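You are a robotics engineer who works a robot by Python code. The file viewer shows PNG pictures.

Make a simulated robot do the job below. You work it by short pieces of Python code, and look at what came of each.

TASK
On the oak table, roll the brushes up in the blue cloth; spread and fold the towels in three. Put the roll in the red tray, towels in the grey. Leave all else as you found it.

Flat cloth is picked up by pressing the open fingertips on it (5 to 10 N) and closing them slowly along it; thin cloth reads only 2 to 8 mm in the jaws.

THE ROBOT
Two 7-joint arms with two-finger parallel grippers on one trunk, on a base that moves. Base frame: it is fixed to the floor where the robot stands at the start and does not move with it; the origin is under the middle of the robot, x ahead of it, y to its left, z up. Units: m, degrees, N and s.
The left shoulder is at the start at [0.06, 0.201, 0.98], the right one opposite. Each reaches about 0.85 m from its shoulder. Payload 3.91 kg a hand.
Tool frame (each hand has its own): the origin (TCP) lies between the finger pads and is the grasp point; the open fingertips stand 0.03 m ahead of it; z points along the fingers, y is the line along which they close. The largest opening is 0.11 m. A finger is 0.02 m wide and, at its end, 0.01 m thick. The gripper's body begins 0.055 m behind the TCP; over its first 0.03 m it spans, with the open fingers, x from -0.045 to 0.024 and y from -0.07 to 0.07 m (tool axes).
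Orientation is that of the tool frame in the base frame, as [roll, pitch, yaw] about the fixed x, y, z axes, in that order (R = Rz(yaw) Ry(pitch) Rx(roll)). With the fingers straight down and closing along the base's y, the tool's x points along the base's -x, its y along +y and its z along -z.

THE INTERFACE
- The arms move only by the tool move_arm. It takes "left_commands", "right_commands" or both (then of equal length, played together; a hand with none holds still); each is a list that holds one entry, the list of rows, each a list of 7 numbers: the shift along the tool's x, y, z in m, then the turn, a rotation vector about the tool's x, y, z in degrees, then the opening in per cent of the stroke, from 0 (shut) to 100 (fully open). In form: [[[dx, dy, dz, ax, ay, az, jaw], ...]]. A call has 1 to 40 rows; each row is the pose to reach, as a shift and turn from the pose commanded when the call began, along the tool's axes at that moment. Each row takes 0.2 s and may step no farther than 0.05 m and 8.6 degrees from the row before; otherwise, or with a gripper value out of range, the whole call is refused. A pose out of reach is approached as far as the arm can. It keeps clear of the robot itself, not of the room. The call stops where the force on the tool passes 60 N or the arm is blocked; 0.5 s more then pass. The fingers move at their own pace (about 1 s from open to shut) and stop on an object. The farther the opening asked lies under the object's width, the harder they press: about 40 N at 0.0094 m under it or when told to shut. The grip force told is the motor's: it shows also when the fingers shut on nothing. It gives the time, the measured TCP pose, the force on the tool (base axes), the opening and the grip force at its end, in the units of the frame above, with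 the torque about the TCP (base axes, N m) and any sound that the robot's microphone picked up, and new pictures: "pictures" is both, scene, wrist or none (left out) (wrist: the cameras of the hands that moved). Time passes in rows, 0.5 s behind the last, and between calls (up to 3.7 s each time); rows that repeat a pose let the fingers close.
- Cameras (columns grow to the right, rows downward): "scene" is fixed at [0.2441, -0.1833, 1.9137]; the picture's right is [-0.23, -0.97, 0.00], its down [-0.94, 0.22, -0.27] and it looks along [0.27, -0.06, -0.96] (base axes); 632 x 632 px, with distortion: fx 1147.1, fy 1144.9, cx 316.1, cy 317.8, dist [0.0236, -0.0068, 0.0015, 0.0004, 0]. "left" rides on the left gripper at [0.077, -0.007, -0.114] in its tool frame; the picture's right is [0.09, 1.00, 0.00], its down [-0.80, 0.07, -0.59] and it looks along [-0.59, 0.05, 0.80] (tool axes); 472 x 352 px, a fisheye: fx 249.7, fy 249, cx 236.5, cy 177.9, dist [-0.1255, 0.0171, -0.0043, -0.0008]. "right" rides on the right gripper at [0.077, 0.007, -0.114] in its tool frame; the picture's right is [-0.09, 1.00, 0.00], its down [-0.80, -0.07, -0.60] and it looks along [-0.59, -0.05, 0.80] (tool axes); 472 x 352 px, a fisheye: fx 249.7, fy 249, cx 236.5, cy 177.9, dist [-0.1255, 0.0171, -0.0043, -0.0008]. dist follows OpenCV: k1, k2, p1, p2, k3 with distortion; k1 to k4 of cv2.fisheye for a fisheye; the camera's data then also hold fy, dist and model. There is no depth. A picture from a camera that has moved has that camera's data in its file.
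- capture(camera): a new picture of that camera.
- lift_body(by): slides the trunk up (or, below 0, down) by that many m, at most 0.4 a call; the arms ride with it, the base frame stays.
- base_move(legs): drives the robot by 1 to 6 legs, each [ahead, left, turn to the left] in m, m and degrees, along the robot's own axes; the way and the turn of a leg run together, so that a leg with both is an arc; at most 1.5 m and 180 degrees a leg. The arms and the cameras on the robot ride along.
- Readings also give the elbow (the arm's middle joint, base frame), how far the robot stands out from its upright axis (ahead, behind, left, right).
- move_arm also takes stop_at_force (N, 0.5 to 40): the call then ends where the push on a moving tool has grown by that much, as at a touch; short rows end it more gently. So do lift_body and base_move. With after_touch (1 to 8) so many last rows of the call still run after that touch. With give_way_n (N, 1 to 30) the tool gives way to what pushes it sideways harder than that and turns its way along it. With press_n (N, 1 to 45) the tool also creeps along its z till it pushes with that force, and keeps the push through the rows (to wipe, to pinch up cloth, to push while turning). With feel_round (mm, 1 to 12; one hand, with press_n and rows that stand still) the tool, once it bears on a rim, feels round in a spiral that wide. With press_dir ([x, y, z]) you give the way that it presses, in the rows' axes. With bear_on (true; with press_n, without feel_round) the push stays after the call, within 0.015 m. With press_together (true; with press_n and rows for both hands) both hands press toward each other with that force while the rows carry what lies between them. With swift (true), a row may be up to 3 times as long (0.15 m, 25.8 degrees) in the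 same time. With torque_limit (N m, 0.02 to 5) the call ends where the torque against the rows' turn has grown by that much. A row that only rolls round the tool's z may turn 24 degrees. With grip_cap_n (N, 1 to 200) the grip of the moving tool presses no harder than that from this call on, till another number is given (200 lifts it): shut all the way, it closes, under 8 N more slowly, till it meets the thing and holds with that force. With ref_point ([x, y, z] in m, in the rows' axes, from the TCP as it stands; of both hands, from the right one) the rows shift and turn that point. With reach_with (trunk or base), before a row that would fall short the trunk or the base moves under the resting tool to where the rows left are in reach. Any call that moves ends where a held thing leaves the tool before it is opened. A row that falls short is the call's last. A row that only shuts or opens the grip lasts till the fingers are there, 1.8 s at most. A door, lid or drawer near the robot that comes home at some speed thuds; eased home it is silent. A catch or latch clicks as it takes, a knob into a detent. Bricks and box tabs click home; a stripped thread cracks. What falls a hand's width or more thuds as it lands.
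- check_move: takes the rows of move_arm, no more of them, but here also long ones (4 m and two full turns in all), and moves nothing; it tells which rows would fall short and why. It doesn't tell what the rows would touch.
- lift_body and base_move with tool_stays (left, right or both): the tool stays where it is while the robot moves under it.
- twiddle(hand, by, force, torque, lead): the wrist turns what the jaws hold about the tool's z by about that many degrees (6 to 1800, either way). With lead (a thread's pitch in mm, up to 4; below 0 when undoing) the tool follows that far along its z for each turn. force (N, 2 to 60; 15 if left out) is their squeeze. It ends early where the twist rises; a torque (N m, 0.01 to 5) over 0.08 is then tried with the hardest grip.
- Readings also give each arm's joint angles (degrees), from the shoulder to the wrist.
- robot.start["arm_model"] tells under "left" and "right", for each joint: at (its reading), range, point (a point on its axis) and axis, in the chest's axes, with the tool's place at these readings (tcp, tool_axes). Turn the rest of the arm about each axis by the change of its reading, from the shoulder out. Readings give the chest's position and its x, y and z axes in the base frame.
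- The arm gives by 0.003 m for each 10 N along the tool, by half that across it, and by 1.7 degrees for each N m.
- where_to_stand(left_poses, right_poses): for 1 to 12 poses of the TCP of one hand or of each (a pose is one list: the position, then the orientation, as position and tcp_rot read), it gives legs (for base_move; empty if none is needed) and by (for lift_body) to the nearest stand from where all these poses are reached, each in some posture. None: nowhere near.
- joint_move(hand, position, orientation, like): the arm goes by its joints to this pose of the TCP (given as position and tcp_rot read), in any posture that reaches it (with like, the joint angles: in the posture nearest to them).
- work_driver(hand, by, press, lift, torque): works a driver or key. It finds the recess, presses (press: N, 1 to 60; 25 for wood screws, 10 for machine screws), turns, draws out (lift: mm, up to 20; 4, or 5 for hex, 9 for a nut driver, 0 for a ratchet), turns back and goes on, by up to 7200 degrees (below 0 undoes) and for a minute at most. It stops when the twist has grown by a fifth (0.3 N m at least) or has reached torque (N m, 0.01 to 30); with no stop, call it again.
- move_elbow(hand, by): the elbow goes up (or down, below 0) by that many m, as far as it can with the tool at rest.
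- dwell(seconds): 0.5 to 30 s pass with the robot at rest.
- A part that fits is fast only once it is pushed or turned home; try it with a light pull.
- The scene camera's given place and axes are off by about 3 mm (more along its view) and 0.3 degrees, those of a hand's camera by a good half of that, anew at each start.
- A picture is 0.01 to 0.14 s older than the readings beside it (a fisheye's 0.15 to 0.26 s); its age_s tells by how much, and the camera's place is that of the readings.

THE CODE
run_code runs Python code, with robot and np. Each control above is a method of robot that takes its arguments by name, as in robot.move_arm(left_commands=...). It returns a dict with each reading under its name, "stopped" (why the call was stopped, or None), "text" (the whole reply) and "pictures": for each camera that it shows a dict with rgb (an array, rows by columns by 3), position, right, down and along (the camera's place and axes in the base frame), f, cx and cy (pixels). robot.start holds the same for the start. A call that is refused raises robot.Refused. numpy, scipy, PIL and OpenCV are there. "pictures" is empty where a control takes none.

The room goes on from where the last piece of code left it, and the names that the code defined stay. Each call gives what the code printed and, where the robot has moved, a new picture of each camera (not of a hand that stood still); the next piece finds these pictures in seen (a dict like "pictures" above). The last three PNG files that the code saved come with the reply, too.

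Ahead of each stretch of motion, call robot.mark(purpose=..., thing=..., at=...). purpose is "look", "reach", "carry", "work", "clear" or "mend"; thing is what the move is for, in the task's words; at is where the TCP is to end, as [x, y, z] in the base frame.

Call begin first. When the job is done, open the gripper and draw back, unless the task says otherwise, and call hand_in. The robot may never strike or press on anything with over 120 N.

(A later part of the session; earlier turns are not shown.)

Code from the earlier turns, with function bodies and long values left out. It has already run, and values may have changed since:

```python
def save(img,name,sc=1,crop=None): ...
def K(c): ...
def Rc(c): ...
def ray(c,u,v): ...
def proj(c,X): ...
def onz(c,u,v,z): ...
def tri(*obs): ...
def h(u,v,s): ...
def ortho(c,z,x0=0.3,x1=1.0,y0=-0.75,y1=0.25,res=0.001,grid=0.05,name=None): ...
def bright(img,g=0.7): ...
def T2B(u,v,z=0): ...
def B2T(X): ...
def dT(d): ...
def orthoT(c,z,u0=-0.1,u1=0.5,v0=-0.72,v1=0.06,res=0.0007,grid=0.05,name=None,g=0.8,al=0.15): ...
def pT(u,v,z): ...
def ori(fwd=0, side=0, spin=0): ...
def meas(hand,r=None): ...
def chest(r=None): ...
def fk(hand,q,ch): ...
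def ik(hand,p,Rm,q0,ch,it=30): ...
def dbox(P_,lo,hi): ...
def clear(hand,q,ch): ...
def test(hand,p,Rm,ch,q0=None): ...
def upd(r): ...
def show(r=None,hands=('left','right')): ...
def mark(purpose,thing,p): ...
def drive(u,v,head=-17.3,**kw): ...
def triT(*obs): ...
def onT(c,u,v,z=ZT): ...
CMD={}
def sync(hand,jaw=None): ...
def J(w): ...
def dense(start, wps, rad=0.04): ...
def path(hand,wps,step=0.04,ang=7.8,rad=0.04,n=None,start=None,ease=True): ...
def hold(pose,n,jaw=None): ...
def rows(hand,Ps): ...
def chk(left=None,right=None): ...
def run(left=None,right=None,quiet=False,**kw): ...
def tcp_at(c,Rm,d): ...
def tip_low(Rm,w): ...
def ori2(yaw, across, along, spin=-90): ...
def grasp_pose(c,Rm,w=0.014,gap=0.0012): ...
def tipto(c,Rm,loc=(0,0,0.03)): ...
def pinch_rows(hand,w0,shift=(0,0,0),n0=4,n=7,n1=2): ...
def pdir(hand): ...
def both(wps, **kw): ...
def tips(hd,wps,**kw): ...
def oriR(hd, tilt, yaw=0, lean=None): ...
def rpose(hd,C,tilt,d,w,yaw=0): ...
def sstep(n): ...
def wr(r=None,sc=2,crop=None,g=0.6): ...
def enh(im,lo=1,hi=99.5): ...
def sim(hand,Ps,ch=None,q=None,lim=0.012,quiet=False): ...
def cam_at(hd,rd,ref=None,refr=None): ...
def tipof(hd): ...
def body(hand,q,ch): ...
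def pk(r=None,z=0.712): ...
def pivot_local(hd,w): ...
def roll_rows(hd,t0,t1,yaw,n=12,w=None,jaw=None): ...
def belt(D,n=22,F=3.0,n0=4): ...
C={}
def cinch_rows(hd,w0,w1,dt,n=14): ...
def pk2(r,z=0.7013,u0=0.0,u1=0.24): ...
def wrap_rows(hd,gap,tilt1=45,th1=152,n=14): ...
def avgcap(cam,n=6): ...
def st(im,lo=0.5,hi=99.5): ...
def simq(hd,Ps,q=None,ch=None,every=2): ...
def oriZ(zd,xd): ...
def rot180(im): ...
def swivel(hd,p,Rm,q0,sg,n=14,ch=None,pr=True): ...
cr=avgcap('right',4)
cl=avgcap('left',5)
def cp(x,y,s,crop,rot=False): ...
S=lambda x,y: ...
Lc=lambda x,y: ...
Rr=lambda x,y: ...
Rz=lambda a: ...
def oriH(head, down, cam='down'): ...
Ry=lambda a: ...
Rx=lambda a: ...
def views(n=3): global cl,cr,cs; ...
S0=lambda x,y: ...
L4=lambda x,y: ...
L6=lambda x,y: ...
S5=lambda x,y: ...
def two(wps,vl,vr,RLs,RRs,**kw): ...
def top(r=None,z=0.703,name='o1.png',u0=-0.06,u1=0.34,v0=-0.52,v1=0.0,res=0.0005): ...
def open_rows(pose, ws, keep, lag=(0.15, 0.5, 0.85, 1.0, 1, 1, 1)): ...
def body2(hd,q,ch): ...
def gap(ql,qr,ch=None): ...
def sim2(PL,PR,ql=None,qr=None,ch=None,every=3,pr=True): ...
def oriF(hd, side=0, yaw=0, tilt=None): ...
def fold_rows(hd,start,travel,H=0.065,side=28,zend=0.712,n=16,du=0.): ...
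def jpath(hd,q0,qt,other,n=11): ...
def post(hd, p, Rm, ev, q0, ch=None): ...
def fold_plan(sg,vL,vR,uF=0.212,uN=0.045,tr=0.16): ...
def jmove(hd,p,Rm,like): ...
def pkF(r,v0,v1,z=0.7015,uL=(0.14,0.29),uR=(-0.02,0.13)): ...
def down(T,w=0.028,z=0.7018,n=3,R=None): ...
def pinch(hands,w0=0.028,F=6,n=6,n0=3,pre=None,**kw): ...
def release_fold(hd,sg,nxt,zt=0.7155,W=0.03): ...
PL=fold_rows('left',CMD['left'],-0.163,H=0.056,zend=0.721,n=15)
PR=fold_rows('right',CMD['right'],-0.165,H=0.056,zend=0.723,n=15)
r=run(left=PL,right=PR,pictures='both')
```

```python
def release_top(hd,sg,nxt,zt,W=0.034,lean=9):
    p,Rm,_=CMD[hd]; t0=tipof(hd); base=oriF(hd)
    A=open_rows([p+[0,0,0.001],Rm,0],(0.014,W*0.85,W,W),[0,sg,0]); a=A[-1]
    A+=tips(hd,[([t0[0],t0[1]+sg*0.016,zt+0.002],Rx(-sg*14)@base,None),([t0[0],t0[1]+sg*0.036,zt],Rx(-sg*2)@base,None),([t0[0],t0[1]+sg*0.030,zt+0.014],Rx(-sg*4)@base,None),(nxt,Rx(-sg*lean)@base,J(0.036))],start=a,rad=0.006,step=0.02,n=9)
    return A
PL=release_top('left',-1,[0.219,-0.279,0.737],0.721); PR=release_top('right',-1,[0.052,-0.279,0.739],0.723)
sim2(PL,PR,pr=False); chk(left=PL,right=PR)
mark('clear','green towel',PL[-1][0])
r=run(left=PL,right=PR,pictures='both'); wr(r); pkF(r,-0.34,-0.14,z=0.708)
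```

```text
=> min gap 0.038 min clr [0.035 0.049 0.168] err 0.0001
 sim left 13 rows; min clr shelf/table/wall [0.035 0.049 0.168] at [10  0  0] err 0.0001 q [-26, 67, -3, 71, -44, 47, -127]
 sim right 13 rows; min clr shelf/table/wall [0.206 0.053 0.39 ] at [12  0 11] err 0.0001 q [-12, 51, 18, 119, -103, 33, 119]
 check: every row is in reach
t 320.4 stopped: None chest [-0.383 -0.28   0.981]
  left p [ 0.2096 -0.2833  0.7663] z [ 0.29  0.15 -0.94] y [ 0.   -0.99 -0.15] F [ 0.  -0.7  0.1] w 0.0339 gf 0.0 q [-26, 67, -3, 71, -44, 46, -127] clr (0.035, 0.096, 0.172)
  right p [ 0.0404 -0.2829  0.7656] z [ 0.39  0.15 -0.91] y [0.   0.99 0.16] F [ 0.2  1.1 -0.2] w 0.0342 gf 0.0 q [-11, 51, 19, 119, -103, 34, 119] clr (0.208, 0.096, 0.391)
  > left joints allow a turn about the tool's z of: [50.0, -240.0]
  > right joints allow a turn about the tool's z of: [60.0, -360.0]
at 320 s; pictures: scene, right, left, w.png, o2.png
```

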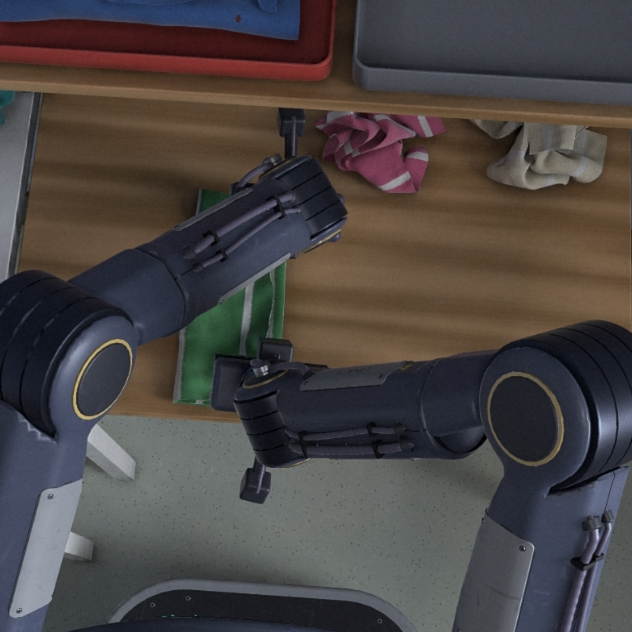

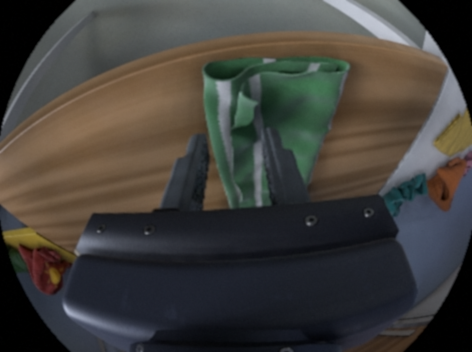

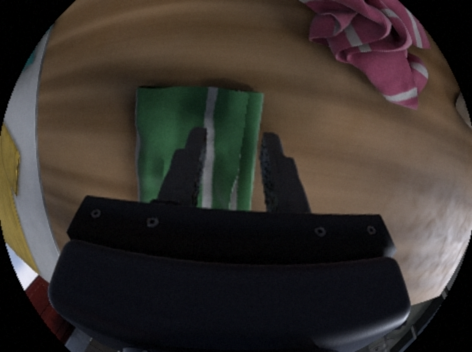

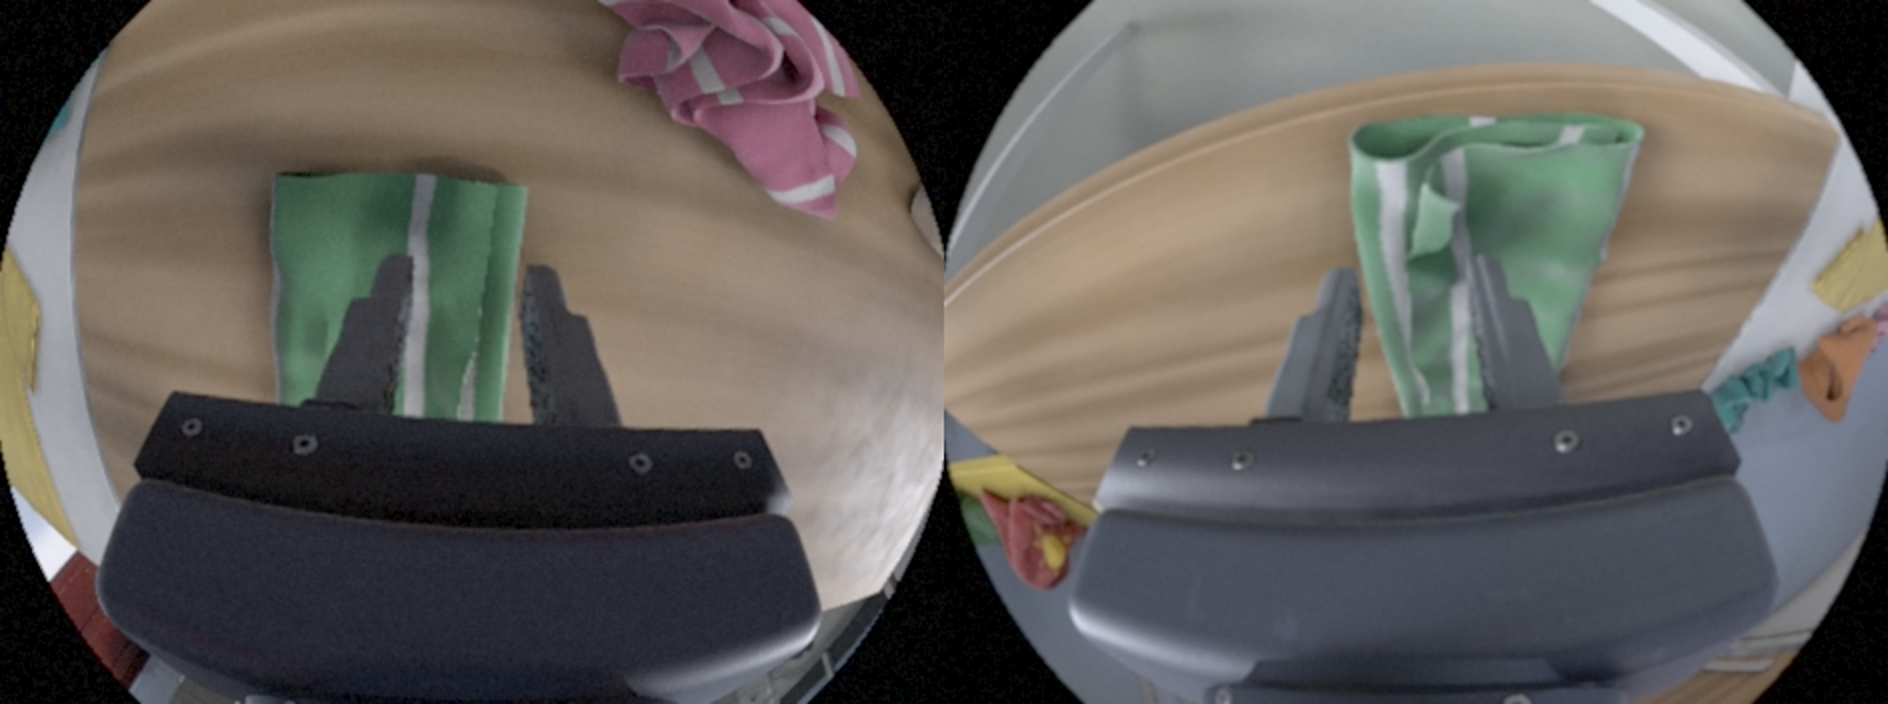

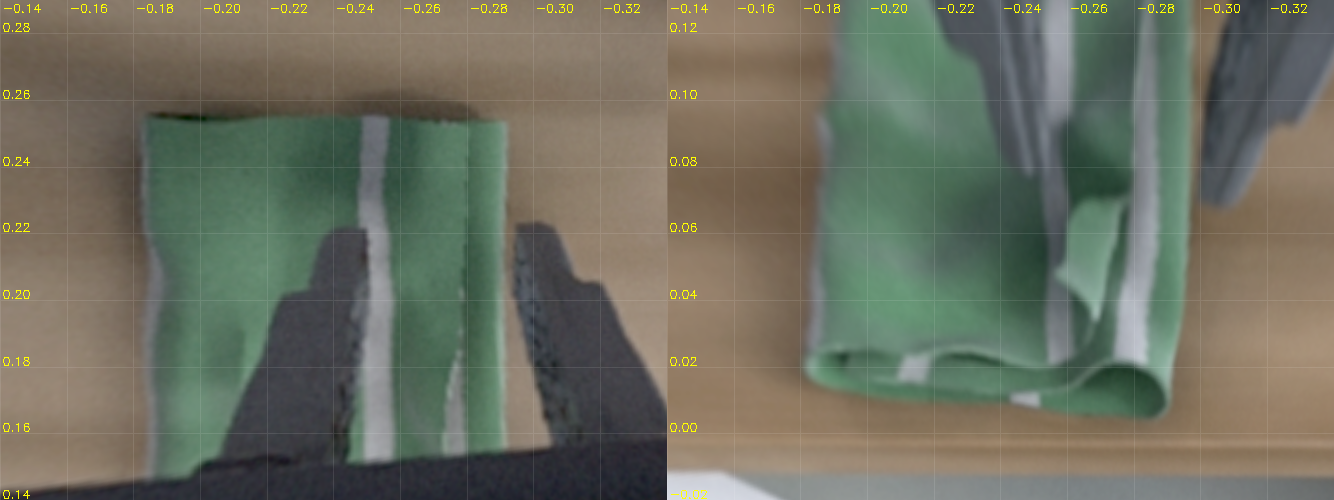

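```python
Rs={hd:Rx(6)@oriF(hd) for hd in ('left','right')}
r=pinch(['left','right'],w0=0.040,n=7,pre=down({'left':(0.217,-0.2775),'right':(0.052,-0.2785)},w=0.040,z=0.7012,n=4,R=Rs),pictures='both'); wr(r,4,(130,30,350,220))
```

```text
t 326.5 stopped: None chest [-0.384 -0.28   0.981]
  left p [ 0.2105 -0.2805  0.7334] z [ 0.3   0.1  -0.95] y [-0.   -0.99 -0.1 ] F [ 0.4 -1.3  5.5] w 0.0025 gf 39.4 q [-24, 69, -3, 72, -45, 40, -126] clr (0.06, 0.067, 0.172)
  right p [ 0.0428 -0.2812  0.7331] z [ 0.39  0.1  -0.91] y [-0.    0.99  0.11] F [0.4 0.4 6.4] w 0.003 gf 39.6 q [-12, 58, 17, 116, -108, 36, 122] clr (0.211, 0.068, 0.388)
  > left joints allow a turn about the tool's z of: [50.0, -250.0]
  > right joints allow a turn about the tool's z of: [90.0, -360.0]
at 327 s; pictures: scene, right, left, w.png
```

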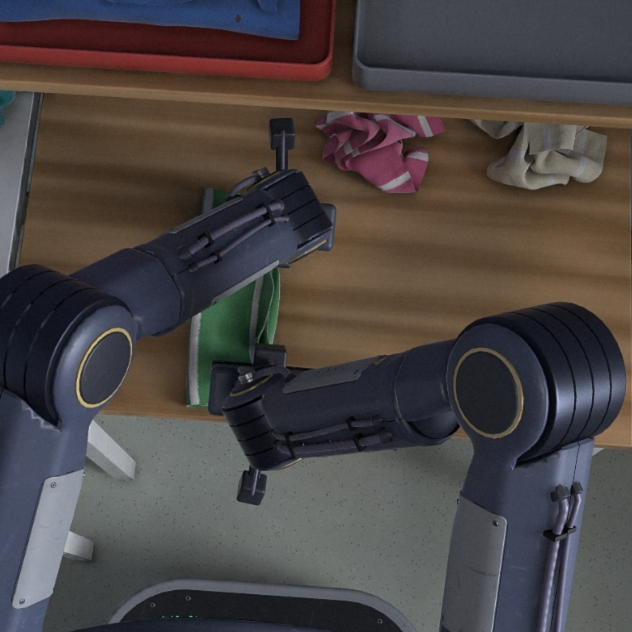

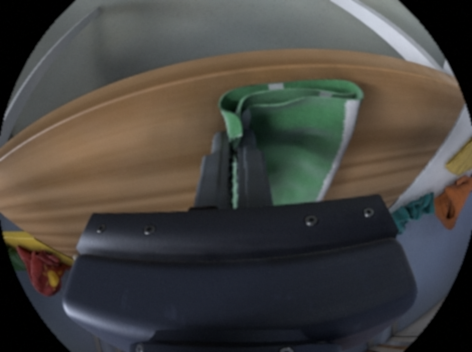

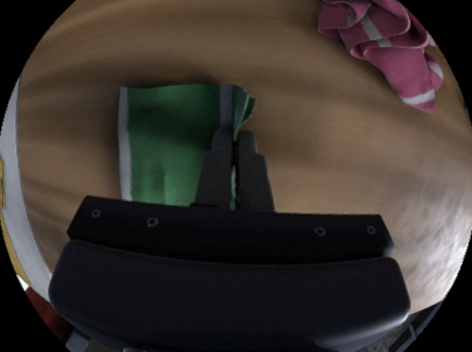

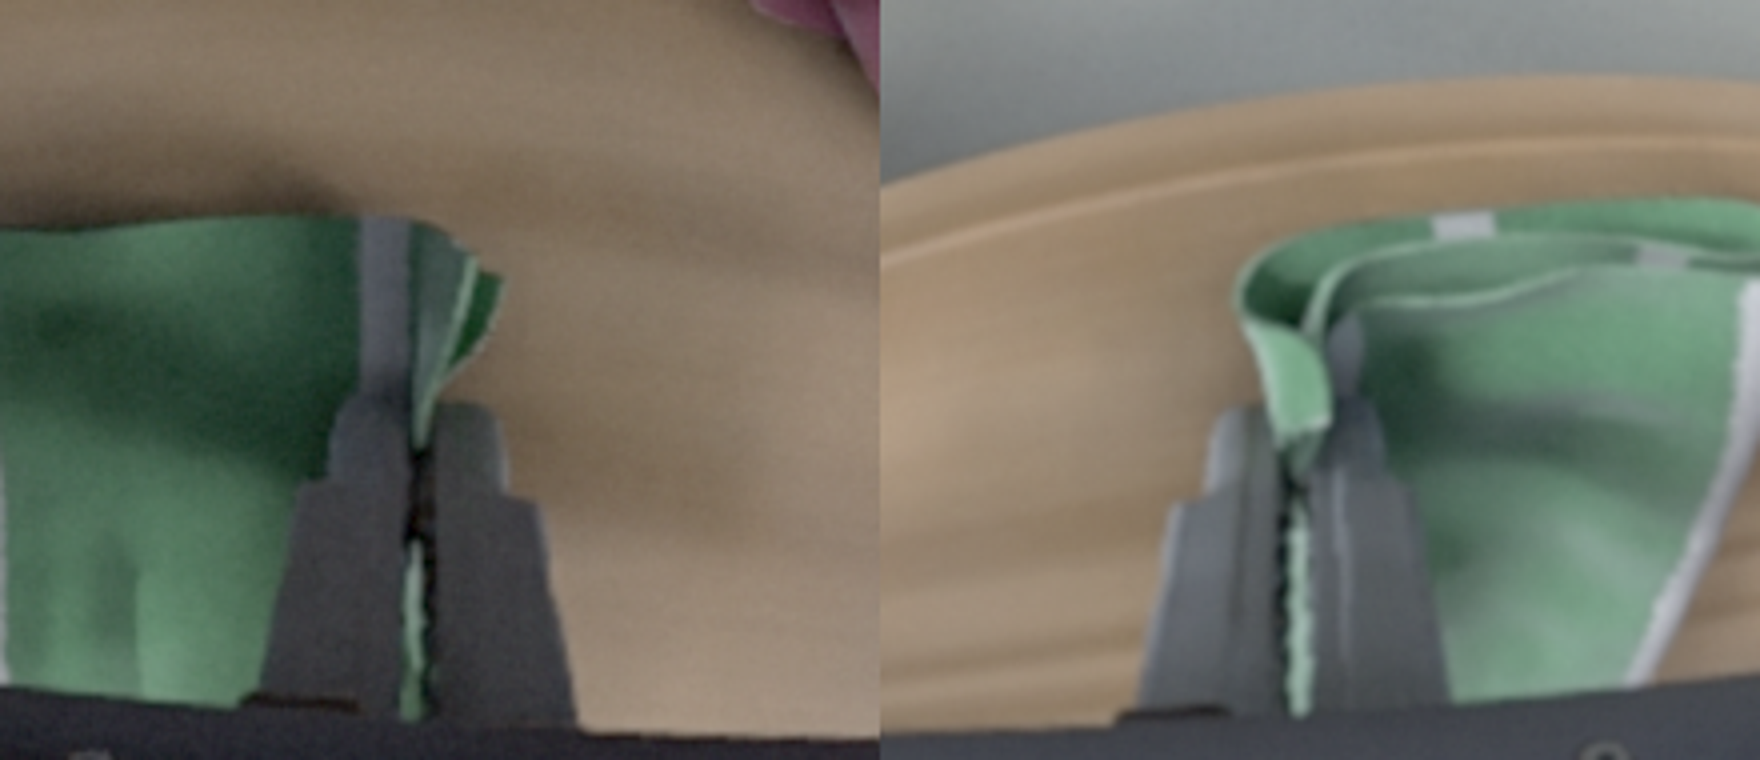

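```python
a=orthoT(C['left'],0.0,u0=-1.3,u1=0.3,v0=-1.5,v1=0.1,res=0.002,grid=0.2,g=0.6,name='o1.png')
def pair_state():
    tl,tr=tipof('left'),tipof('right'); m=(tl+tr)/2
    return m,{'left':(tl-m,CMD['left'][1]),'right':(tr-m,CMD['right'][1])}
def pair_pose(PS,m,Rm,hd): return [tipto(np.array(m)+Rm@PS[hd][0],Rm@PS[hd][1]),Rm@PS[hd][1],0.]
m0,PS=pair_state(); print(m0,PS['left'][0])
c0,Rc0=chest()
for bu,bv,dz in ((-0.384,-0.53,0.16),(-0.34,-0.53,0.12),(-0.34,-0.53,0.16),(-0.34,-0.48,0.16)):
  for m,tl in (([0.405,-0.51,1.15],45),([0.345,-0.51,1.065],35)):
    Rm=Ry(tl+6)@Rz(90); chh=(np.array([bu,bv,c0[2]+dz]),Rc0)
    a=pair_pose(PS,m,Rm,'left'); b=pair_pose(PS,m,Rm,'right')
    ql,e1=ik('left',a[0],a[1],[-15,45,5,60,-40,50,-60],chh,it=60); qr,e2=ik('right',b[0],b[1],[-15,45,5,60,-40,50,-60],chh,it=60) if False else ik('right',b[0],b[1],[15,45,-5,60,-40,50,-60],chh,it=60)
    print(bu,bv,dz,m,ql.round(),round(e1,3),qr.round(),round(e2,3),gap(ql,qr,chh),clear('left',ql,chh),clear('right',qr,chh))
```

```text
[ 0.13722264 -0.27770971  0.70364397] [ 0.08235729  0.00049066 -0.00031558]
-0.384 -0.53 0.16 [0.405, -0.51, 1.15] [-23.  64.  -7.  36. -51.  56. -49.] 0.0 [ -0.  58.  27.  44. -29.  41. -86.] 0.0 0.073 (0.063, 0.448, 0.044) (0.065, 0.45, 0.044)
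-0.384 -0.53 0.16 [0.345, -0.51, 1.065] [-23.  60.  -8.  55. -51.  53. -43.] 0.0 [  4.  55.  25.  61. -28.  36. -80.] 0.0 0.074 (0.0, 0.38, 0.087) (0.0, 0.382, 0.086)
-0.34 -0.53 0.12 [0.405, -0.51, 1.15] [-27.  53.  -8.  49. -53.  56. -45.] 0.0 [ -0.  47.  25.  56. -28.  39. -81.] 0.0 0.074 (0.063, 0.43, 0.044) (0.065, 0.434, 0.044)
-0.34 -0.53 0.12 [0.345, -0.51, 1.065] [-27.  50.  -8.  66. -52.  54. -40.] 0.0 [  3.  45.  24.  72. -27.  35. -76.] 0.0 0.075 (0.0, 0.38, 0.087) (0.0, 0.382, 0.086)
-0.34 -0.53 0.16 [0.405, -0.51, 1.15] [-27.  54. -10.  54. -55.  51. -40.] 0.0 [  2.  49.  25.  61. -29.  33. -80.] 0.0 0.075 (0.063, 0.448, 0.044) (0.065, 0.45, 0.044)
-0.34 -0.53 0.16 [0.345, -0.51, 1.065] [-27.  53. -10.  69. -54.  49. -36.] 0.0 [  5.  48.  23.  75. -29.  30. -75.] 0.0 0.076 (0.0, 0.38, 0.087) (0.0, 0.382, 0.087)
-0.34 -0.48 0.16 [0.405, -0.51, 1.15] [-30.  60.  -9.  48. -54.  56. -39.] 0.0 [  8.  47.  28.  61. -26.  35. -88.] 0.0 0.075 (0.063, 0.448, 0.044) (0.065, 0.45, 0.044)
-0.34 -0.48 0.16 [0.345, -0.51, 1.065] [-30.  57.  -9.  63. -52.  54. -34.] 0.0 [ 12.  46.  26.  75. -26.  31. -83.] 0.0 0.076 (0.0, 0.38, 0.087) (0.0, 0.382, 0.086)
at 327 s; pictures: o1.png
```

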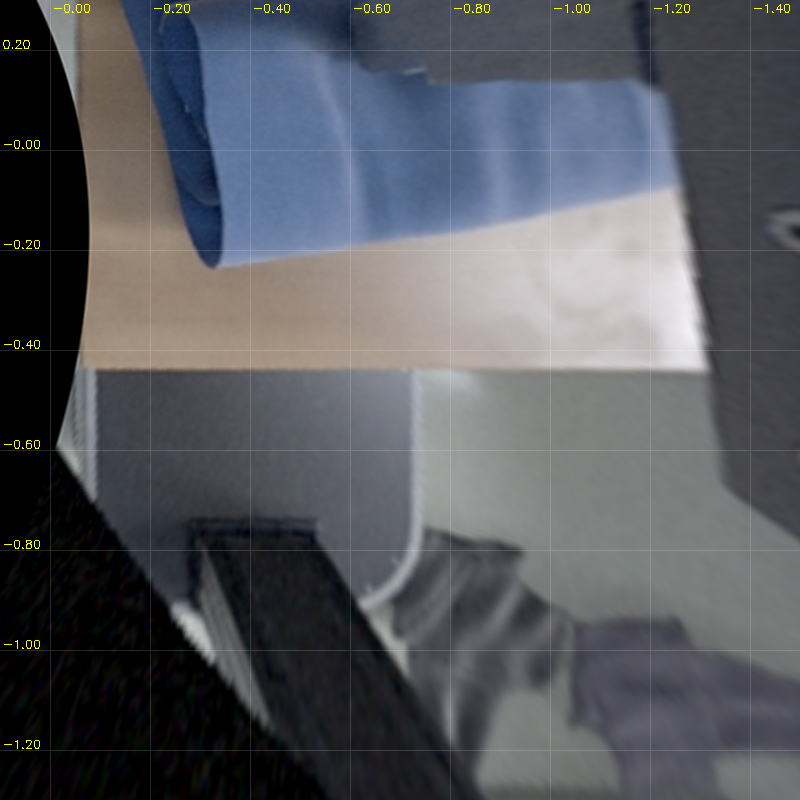

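```python
def pair_path(PS,cur,wps,step=0.03,ang=7.0,rad=0.05,n=None):
    # cur=(m,R); rigid motion of both hands
    CMD['pair']=[np.array(cur[0],float),cur[1],0.]
    Ms=path('pair',[(w[0],w[1],0.) for w in wps],step=step,ang=ang,rad=rad,n=n)
    return [pair_pose(PS,M[0],M[1],'left') for M in Ms],[pair_pose(PS,M[0],M[1],'right') for M in Ms],(Ms[-1][0],Ms[-1][1])
# take the press out of the start pose
for hd in ('left','right'): print(CMD[hd][0])
m0,PS=pair_state()
PL,PR,cur=pair_path(PS,(m0,np.eye(3)),[([0.122,-0.26,0.76],Rz(8)@Rx(-8)),([0.085,-0.255,0.86],Ry(15)@Rz(50)@Rx(-8)),([0.10,-0.26,1.10],Ry(44)@Rz(90))])
sim2(PL,PR,every=3); chk(left=PL,right=PR)
```

```text
[ 0.21070244 -0.28020308  0.73182901]
[ 0.04303408 -0.28118727  0.73136574]
0 L [-23, 67, -3, 75, -44, 40, -125] (0.052, 0.081, 0.174) R [-14, 56, 17, 116, -103, 37, 117] (0.214, 0.082, 0.388) gap 0.048 err 0.0
3 L [-26, 52, -8, 89, -42, 34, -109] (0.034, 0.147, 0.214) R [-17, 44, 19, 123, -97, 37, 96] (0.206, 0.147, 0.393) gap 0.065 err 0.0
6 L [-38, 43, -19, 99, -43, 34, -85] (0.04, 0.188, 0.268) R [-13, 33, 18, 130, -104, 29, 80] (0.183, 0.182, 0.39) gap 0.067 err 0.0
9 L [-50, 34, -28, 104, -43, 40, -66] (0.063, 0.242, 0.296) R [-10, 19, 17, 130, -82, 18, 36] (0.149, 0.229, 0.38) gap 0.074 err 0.0001
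12 L [-59, 25, -32, 102, -43, 50, -54] (0.099, 0.313, 0.315) R [6, 10, 34, 120, -42, 25, -22] (0.142, 0.3, 0.367) gap 0.076 err 0.0
15 L [-68, 20, -35, 97, -45, 62, -41] (0.14, 0.37, 0.333) R [15, 6, 44, 107, -23, 37, -57] (0.148, 0.371, 0.346) gap 0.076 err 0.0
17 L [-70, 19, -36, 94, -45, 67, -37] (0.163, 0.37, 0.337) R [16, 6, 45, 101, -20, 42, -66] (0.164, 0.371, 0.337) gap 0.077 err 0.0002
 => min gap 0.048 min clr [0.022 0.081 0.174] err 0.0002
 sim left 18 rows; min clr shelf/table/wall [0.022 0.081 0.174] at [4 0 0] err 0.0001 q [-70, 19, -36, 94, -45, 67, -37]
 sim right 18 rows; min clr shelf/table/wall [0.139 0.082 0.337] at [11  0 17] err 0.0002 q [16, 6, 45, 101, -20, 42, -66]
 check: every row is in reach
at 327 s; pictures: scene
```

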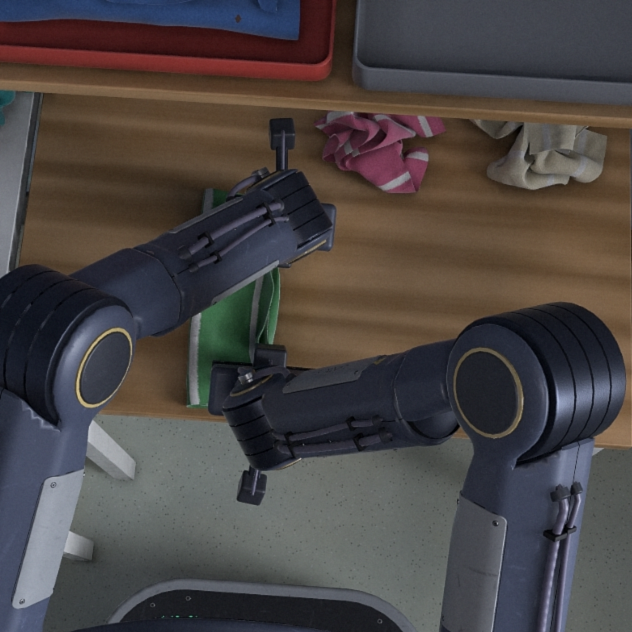

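```python
mark('carry','green towel',[0.34,-0.43,1.09])
r=run(left=PL,right=PR,pictures='both'); wr(r)
```

```text
t 330.6 stopped: None chest [-0.384 -0.28   0.981]
  left p [ 0.0825 -0.1861  1.1216] z [ 0.58  0.29 -0.76] y [ 0.79 -0.    0.61] F [ 0.5 -0.6 -0.1] w 0.0025 gf 40.2 q [-69, 18, -34, 94, -46, 67, -37] clr (0.164, 0.37, 0.338)
  right p [ 0.0824 -0.3531  1.1222] z [ 0.56  0.39 -0.73] y [-0.79 -0.   -0.62] F [ 0.5  1.5 -0.4] w 0.0029 gf 39.8 q [14, 6, 44, 101, -20, 42, -66] clr (0.167, 0.371, 0.339)
  > left joints allow a turn about the tool's z of: [140.0, -240.0]
  > right joints allow a turn about the tool's z of: [240.0, -140.0]
at 331 s; pictures: scene, right, left, w.png
```

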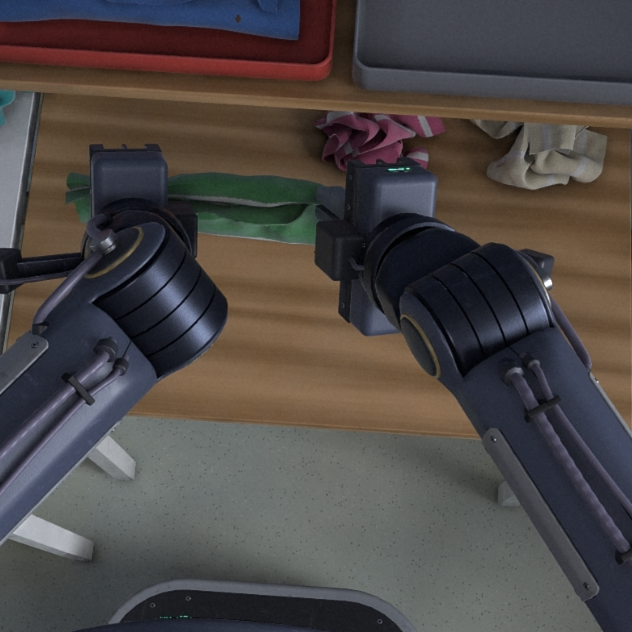

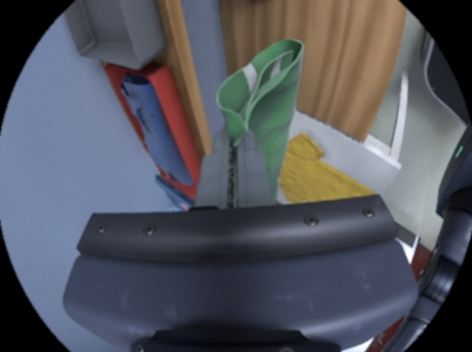

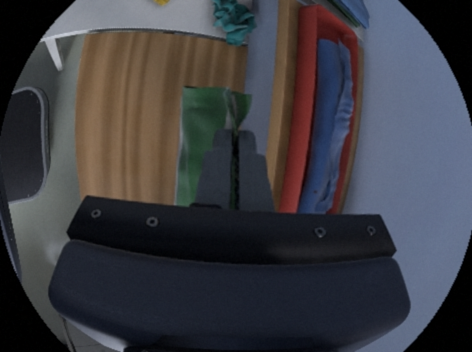

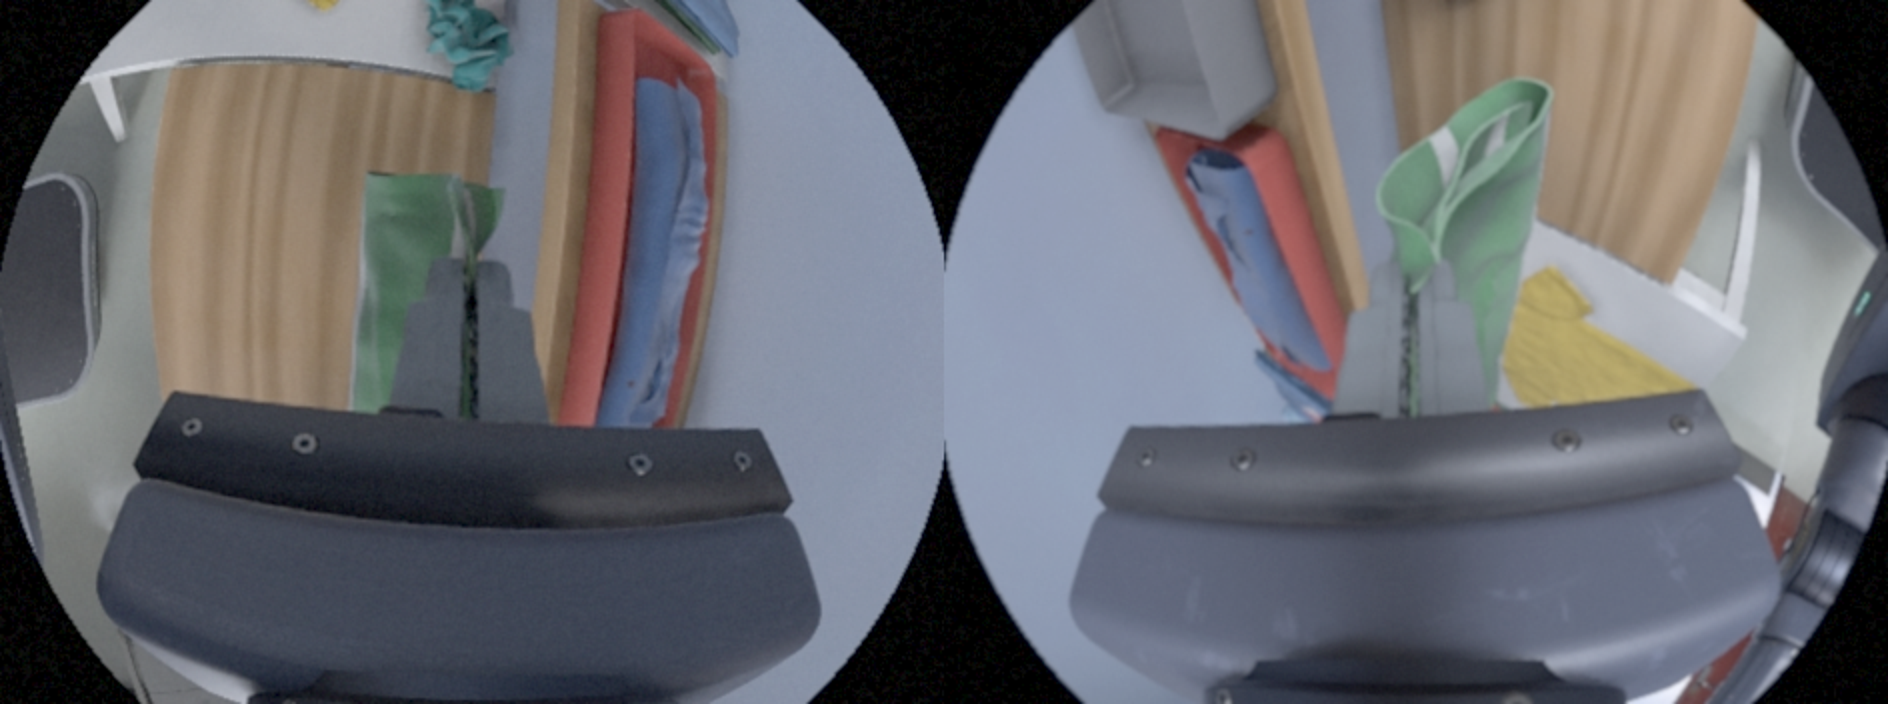

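```python
r=upd(robot.lift_body(by=0.12)); r=drive(-0.345,-0.52)
for hd in ('left','right'): sync(hd,0.)
show(r); views(3)
save(np.hstack([bright(cl['rgb'],0.6),bright(cr['rgb'],0.6)]),'w.png',2)
a=orthoT(cr,1.085,u0=0.15,u1=0.5,v0=-0.8,v1=-0.3,res=0.0007,g=0.7); b=orthoT(cl,1.085,u0=0.15,u1=0.5,v0=-0.8,v1=-0.3,res=0.0007,g=0.6)
save(np.hstack([b,a]),'o1.png')
print(B2T(np.array(cl['position'])),B2T(np.array(cr['position'])))
```

```text
t 335.0 stopped: None chest [-0.342 -0.514  1.101]
  left p [ 0.1257 -0.4213  1.2407] z [ 0.58  0.29 -0.76] y [ 0.79 -0.01  0.61] F [ 0.6 -0.8 -0.2] w 0.0025 gf 40.4 q [-70, 18, -36, 94, -45, 67, -37] clr (0.23, 0.43, 0.295)
  right p [ 0.1248 -0.5883  1.242 ] z [ 0.56  0.39 -0.73] y [-0.79 -0.   -0.61] F [ 0.3  1.4 -0.3] w 0.0029 gf 40.2 q [16, 6, 46, 101, -20, 43, -65] clr (0.233, 0.433, 0.297)
[ 0.03994452 -0.38011773  1.3416    ] [ 0.0733033  -0.70310956  1.2973    ]
at 335 s; pictures: scene, right, left, w.png, o1.png
```

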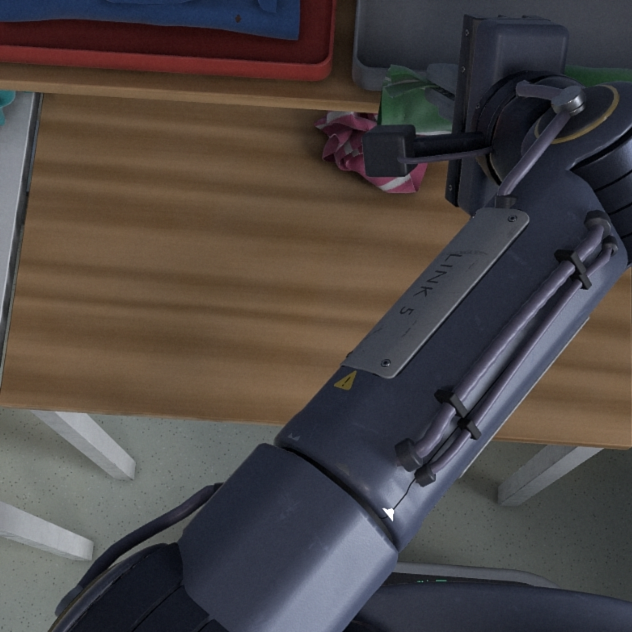

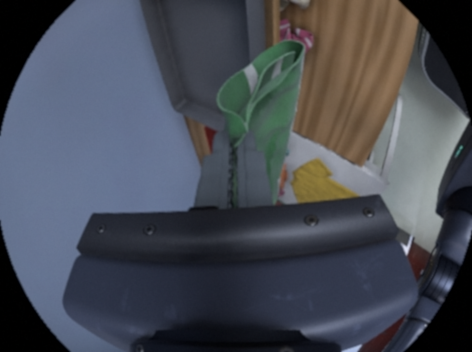

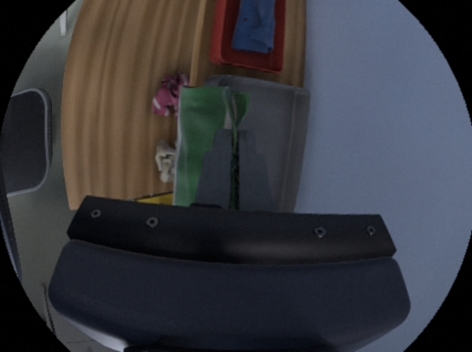

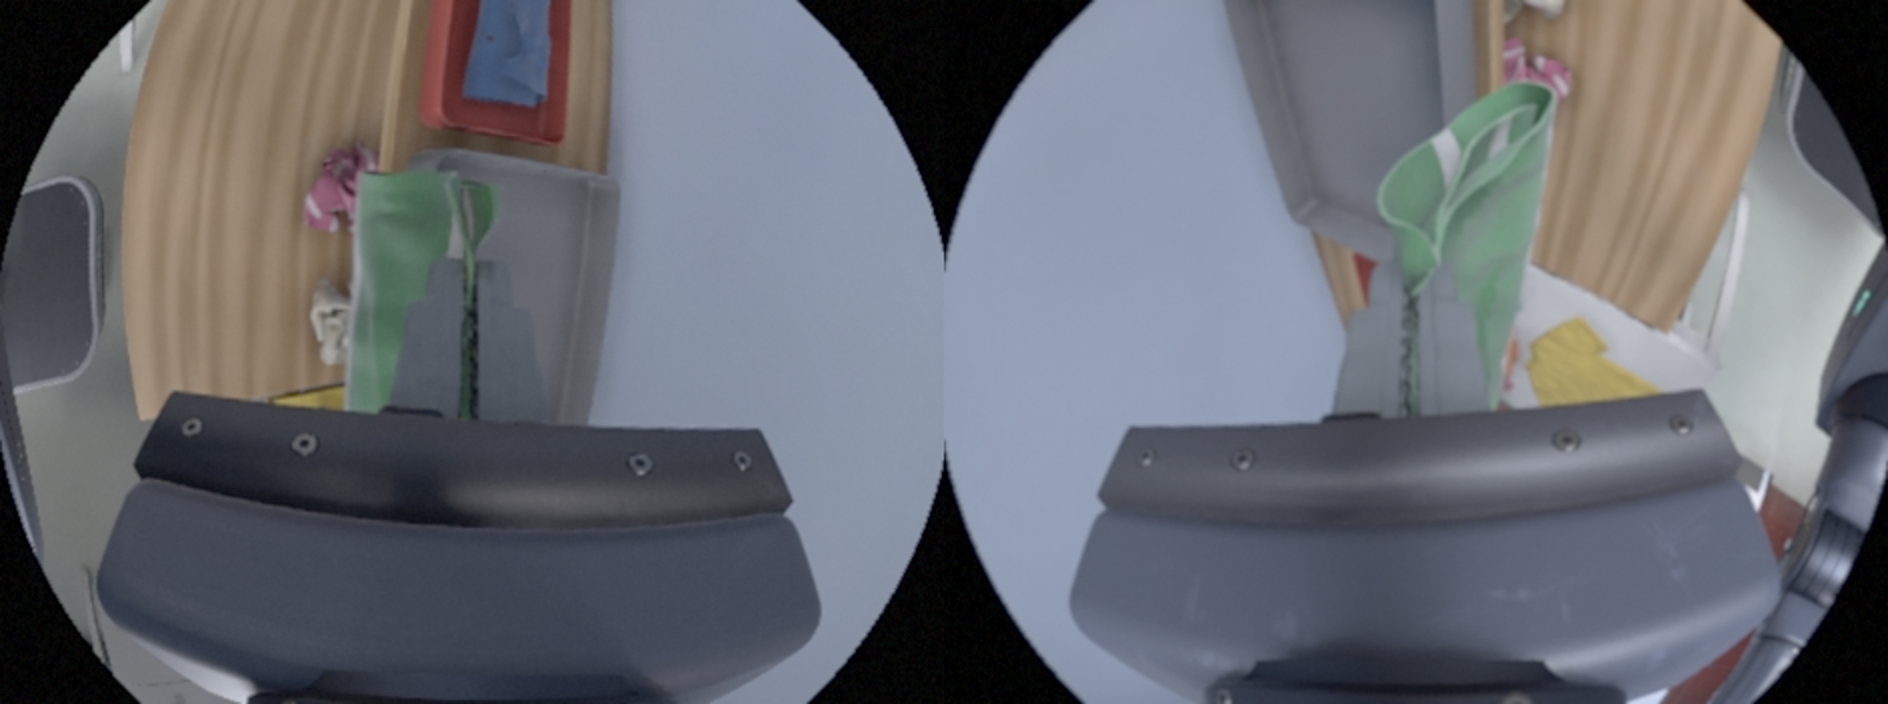

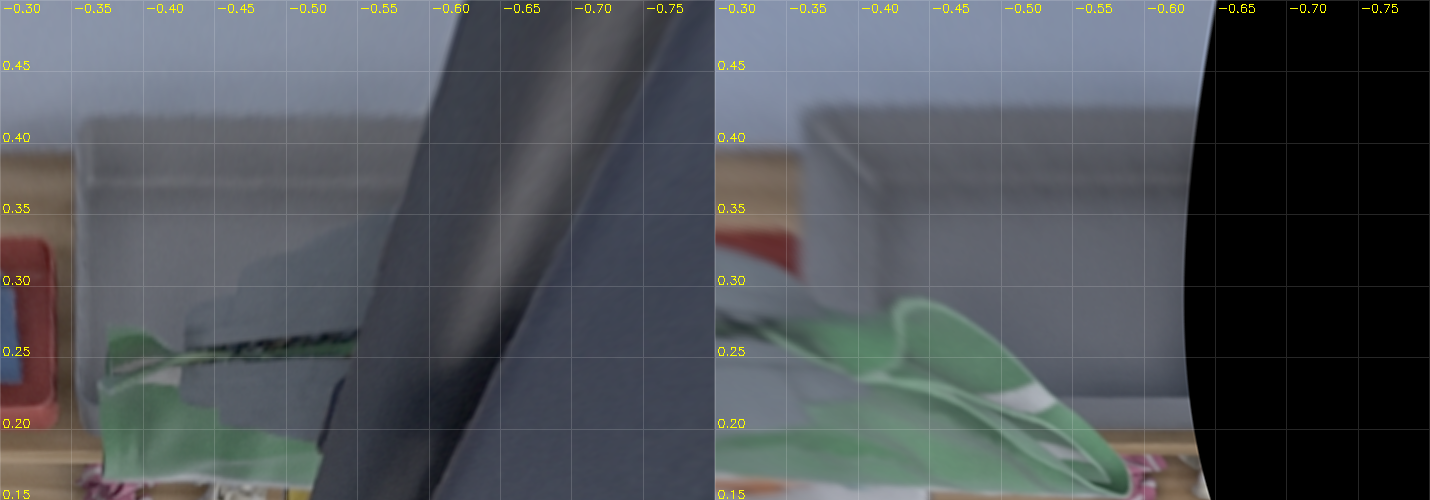

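```python
TR_LO=np.array([0.215,-0.69,1.04]); TR_HI=np.array([0.229,0.02,1.087])   # near walls of the trays
def hand_pts(p,Rm,w):
    P=[[x,y,z] for x in np.linspace(-0.045,0.024,4) for y in np.linspace(-0.07,0.07,15) for z in np.linspace(-0.10,-0.055,6)]
    P+=[[x,s*(w/2+t),z] for x in(-0.01,0.01) for s in(-1,1) for z,t in((0.03,0.01),(0.015,0.011),(0.012,0.016),(-0.01,0.018),(-0.03,0.02),(-0.05,0.022))]
    return p+np.array(P)@Rm.T
def tray_clr(Ps,far=0.42):
    out=[]
    for p,Rm,j in Ps:
        X=hand_pts(p,Rm,j*0.0011); out.append((dbox(X,TR_LO,TR_HI).min(),dbox(X,np.array([far,-0.69,1.04]),np.array([far+0.03,-0.35,1.087])).min(),X[:,2].min()))
    return np.array(out).min(0).round(4)
m0,PS=pair_state(); print(m0)
PL,PR,cur=pair_path(PS,(m0,np.eye(3)),[([0.30,-0.505,1.205],Ry(3)),([0.392,-0.505,1.185],Ry(5)),([0.394,-0.505,1.148],Ry(5))],step=0.028,rad=0.04)
sim2(PL,PR,every=4); print(tray_clr(PL),tray_clr(PR)); chk(left=PL,right=PR)
A,B,_=pair_path(PS,cur,[([0.385,-0.505,1.125],Ry(3)),([0.35,-0.505,1.10],Ry(-3)),([0.328,-0.505,1.068],Ry(-8))],step=0.015,rad=0.03)
print('lay',tray_clr(A),tray_clr(B))
r=run(left=PL,right=PR,pictures='both'); wr(r)
```

```text
[ 0.14244744 -0.49456256  1.21906788]
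0 L [-68, 21, -36, 92, -44, 65, -39] (0.208, 0.43, 0.279) R [15, 9, 45, 99, -23, 43, -65] (0.212, 0.433, 0.281) gap 0.075 err 0.0
4 L [-53, 35, -34, 74, -37, 58, -48] (0.137, 0.43, 0.177) R [10, 26, 41, 82, -33, 45, -66] (0.14, 0.433, 0.179) gap 0.073 err 0.0
8 L [-39, 51, -30, 50, -31, 58, -55] (0.113, 0.43, 0.076) R [5, 43, 39, 59, -38, 48, -74] (0.115, 0.433, 0.078) gap 0.07 err 0.0
11 L [-36, 56, -29, 48, -30, 54, -54] (0.092, 0.43, 0.05) R [6, 48, 38, 57, -40, 44, -75] (0.093, 0.433, 0.052) gap 0.07 err 0.0001
 => min gap 0.07 min clr [0.092 0.43  0.05 ] err 0.0001
[0.0922 0.0595 1.138 ] [0.0928 0.0611 1.1394]
 sim left 12 rows; min clr shelf/table/wall [0.092 0.43  0.05 ] at [11  0 10] err 0.0001 q [-36, 56, -29, 48, -30, 54, -54]
 sim right 12 rows; min clr shelf/table/wall [0.093 0.433 0.052] at [11  0 11] err 0.0001 q [6, 48, 38, 57, -40, 44, -75]
 check: every row is in reach
lay [0.0063 0.0487 1.0593] [0.0082 0.0503 1.0608]
t 342.1 stopped: None chest [-0.34  -0.514  1.101]
  left p [ 0.3757 -0.4314  1.168 ] z [ 0.65  0.3  -0.7 ] y [ 0.74 -0.01  0.68] F [ 0.5 -0.8  0. ] w 0.0025 gf 39.9 q [-36, 55, -28, 49, -32, 54, -53] clr (0.092, 0.429, 0.051)
  right p [ 0.3748 -0.5987  1.1695] z [ 0.62  0.39 -0.68] y [-0.74 -0.01 -0.68] F [ 0.4  1.5 -0.3] w 0.0029 gf 40.5 q [5, 48, 36, 58, -38, 44, -76] clr (0.093, 0.432, 0.053)
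  > left joints allow a turn about the tool's z of: [120.0, -250.0]
  > right joints allow a turn about the tool's z of: [290.0, -100.0]
at 342 s; pictures: scene, right, left, w.png
```

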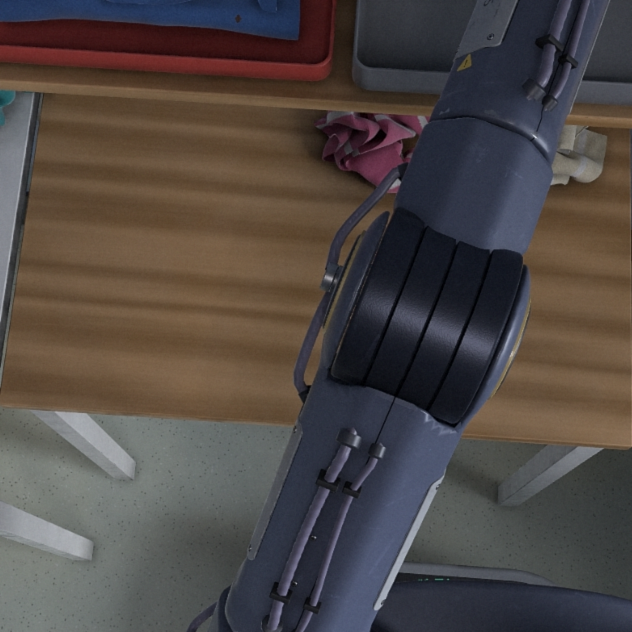

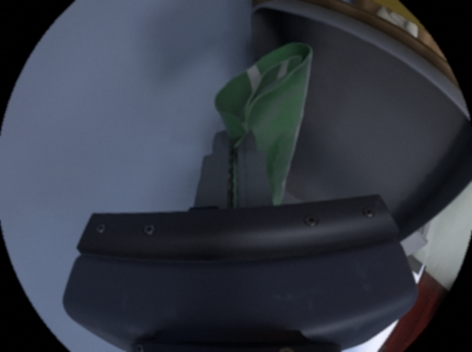

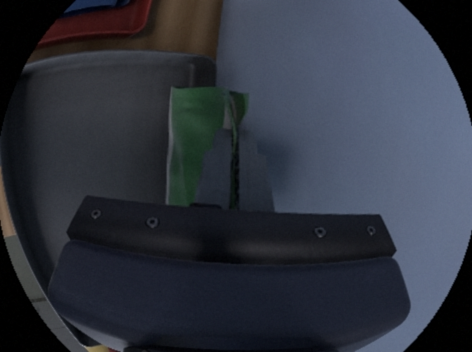

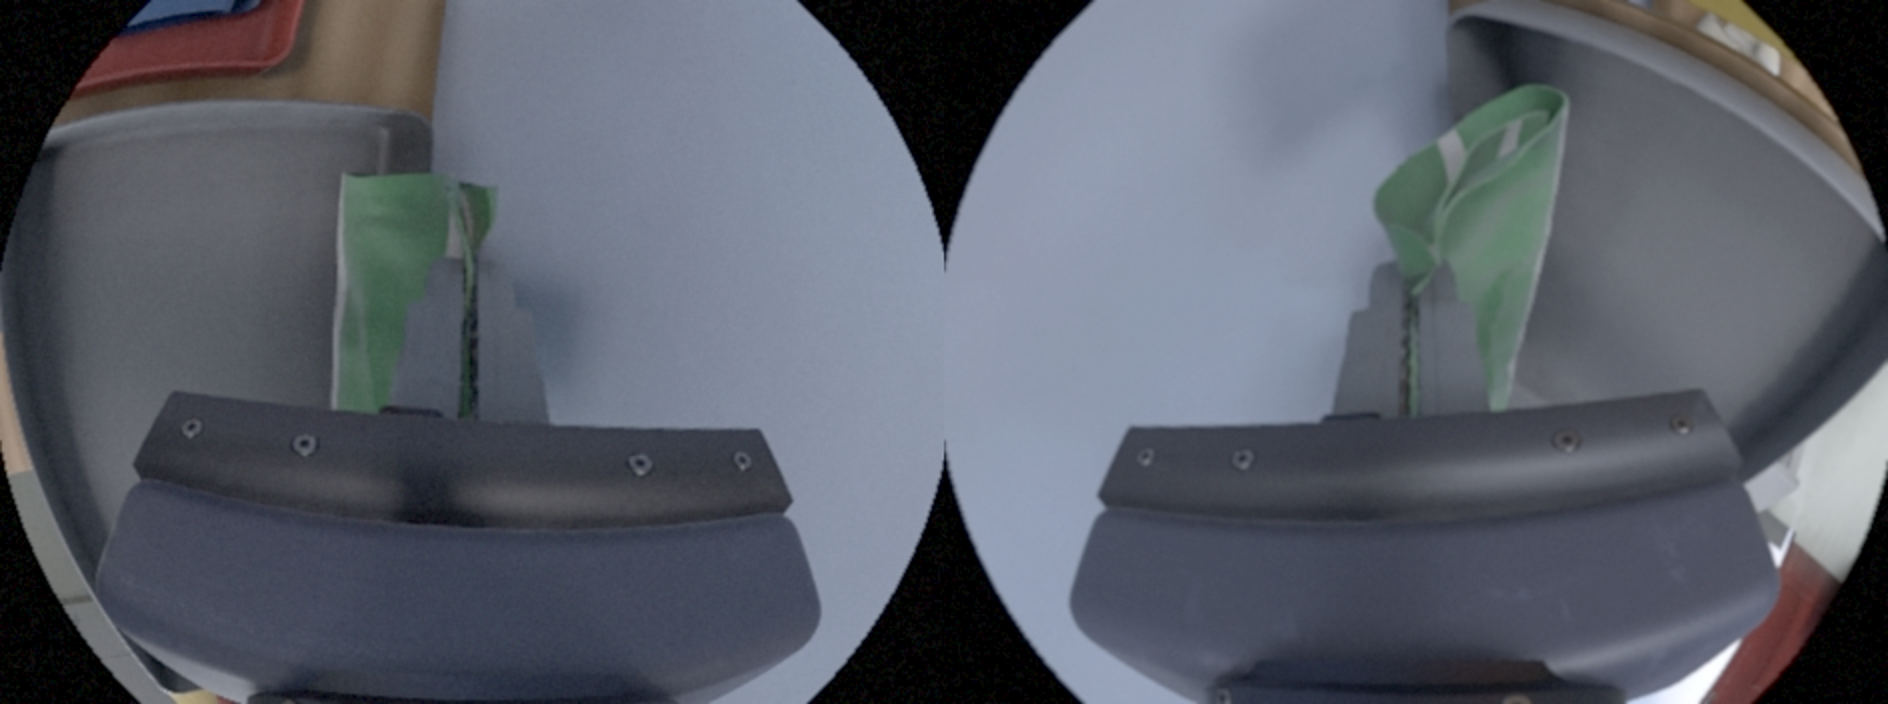

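```python
views(3)
def uz(c,px,py,z):
    o,d=ray(c,px,py); return B2T(o+d*(z-o[2])/d[2]).round(4)
for z in (1.05,1.06,1.07): print(z,uz(cl,171,87,z),uz(cl,167,200,z),uz(cr,311,48,z),uz(cr,280,200,z))
a=orthoT(cr,1.083,u0=0.18,u1=0.47,v0=-0.7,v1=-0.32,res=0.0006,g=0.7); b=orthoT(cl,1.083,u0=0.18,u1=0.47,v0=-0.7,v1=-0.32,res=0.0006,g=0.6)
save(np.hstack([b,a]),'o1.png')
print(B2T(np.array(cl['position'])),B2T(np.array(cr['position'])))
```

```text
1.05 [ 0.3973 -0.3846  1.05  ] [ 0.3953 -0.5014  1.05  ] [ 0.3936 -0.6193  1.05  ] [ 0.4033 -0.323   1.05  ]
1.06 [ 0.3919 -0.3849  1.06  ] [ 0.39   -0.4962  1.06  ] [ 0.3892 -0.6248  1.06  ] [ 0.3983 -0.3459  1.06  ]
1.07 [ 0.3864 -0.3853  1.07  ] [ 0.3846 -0.491   1.07  ] [ 0.3848 -0.6304  1.07  ] [ 0.3934 -0.3688  1.07  ]
[ 0.28184098 -0.39139392  1.2611    ] [ 0.31919096 -0.71408527  1.2205    ]
at 342 s; pictures: o1.png
```

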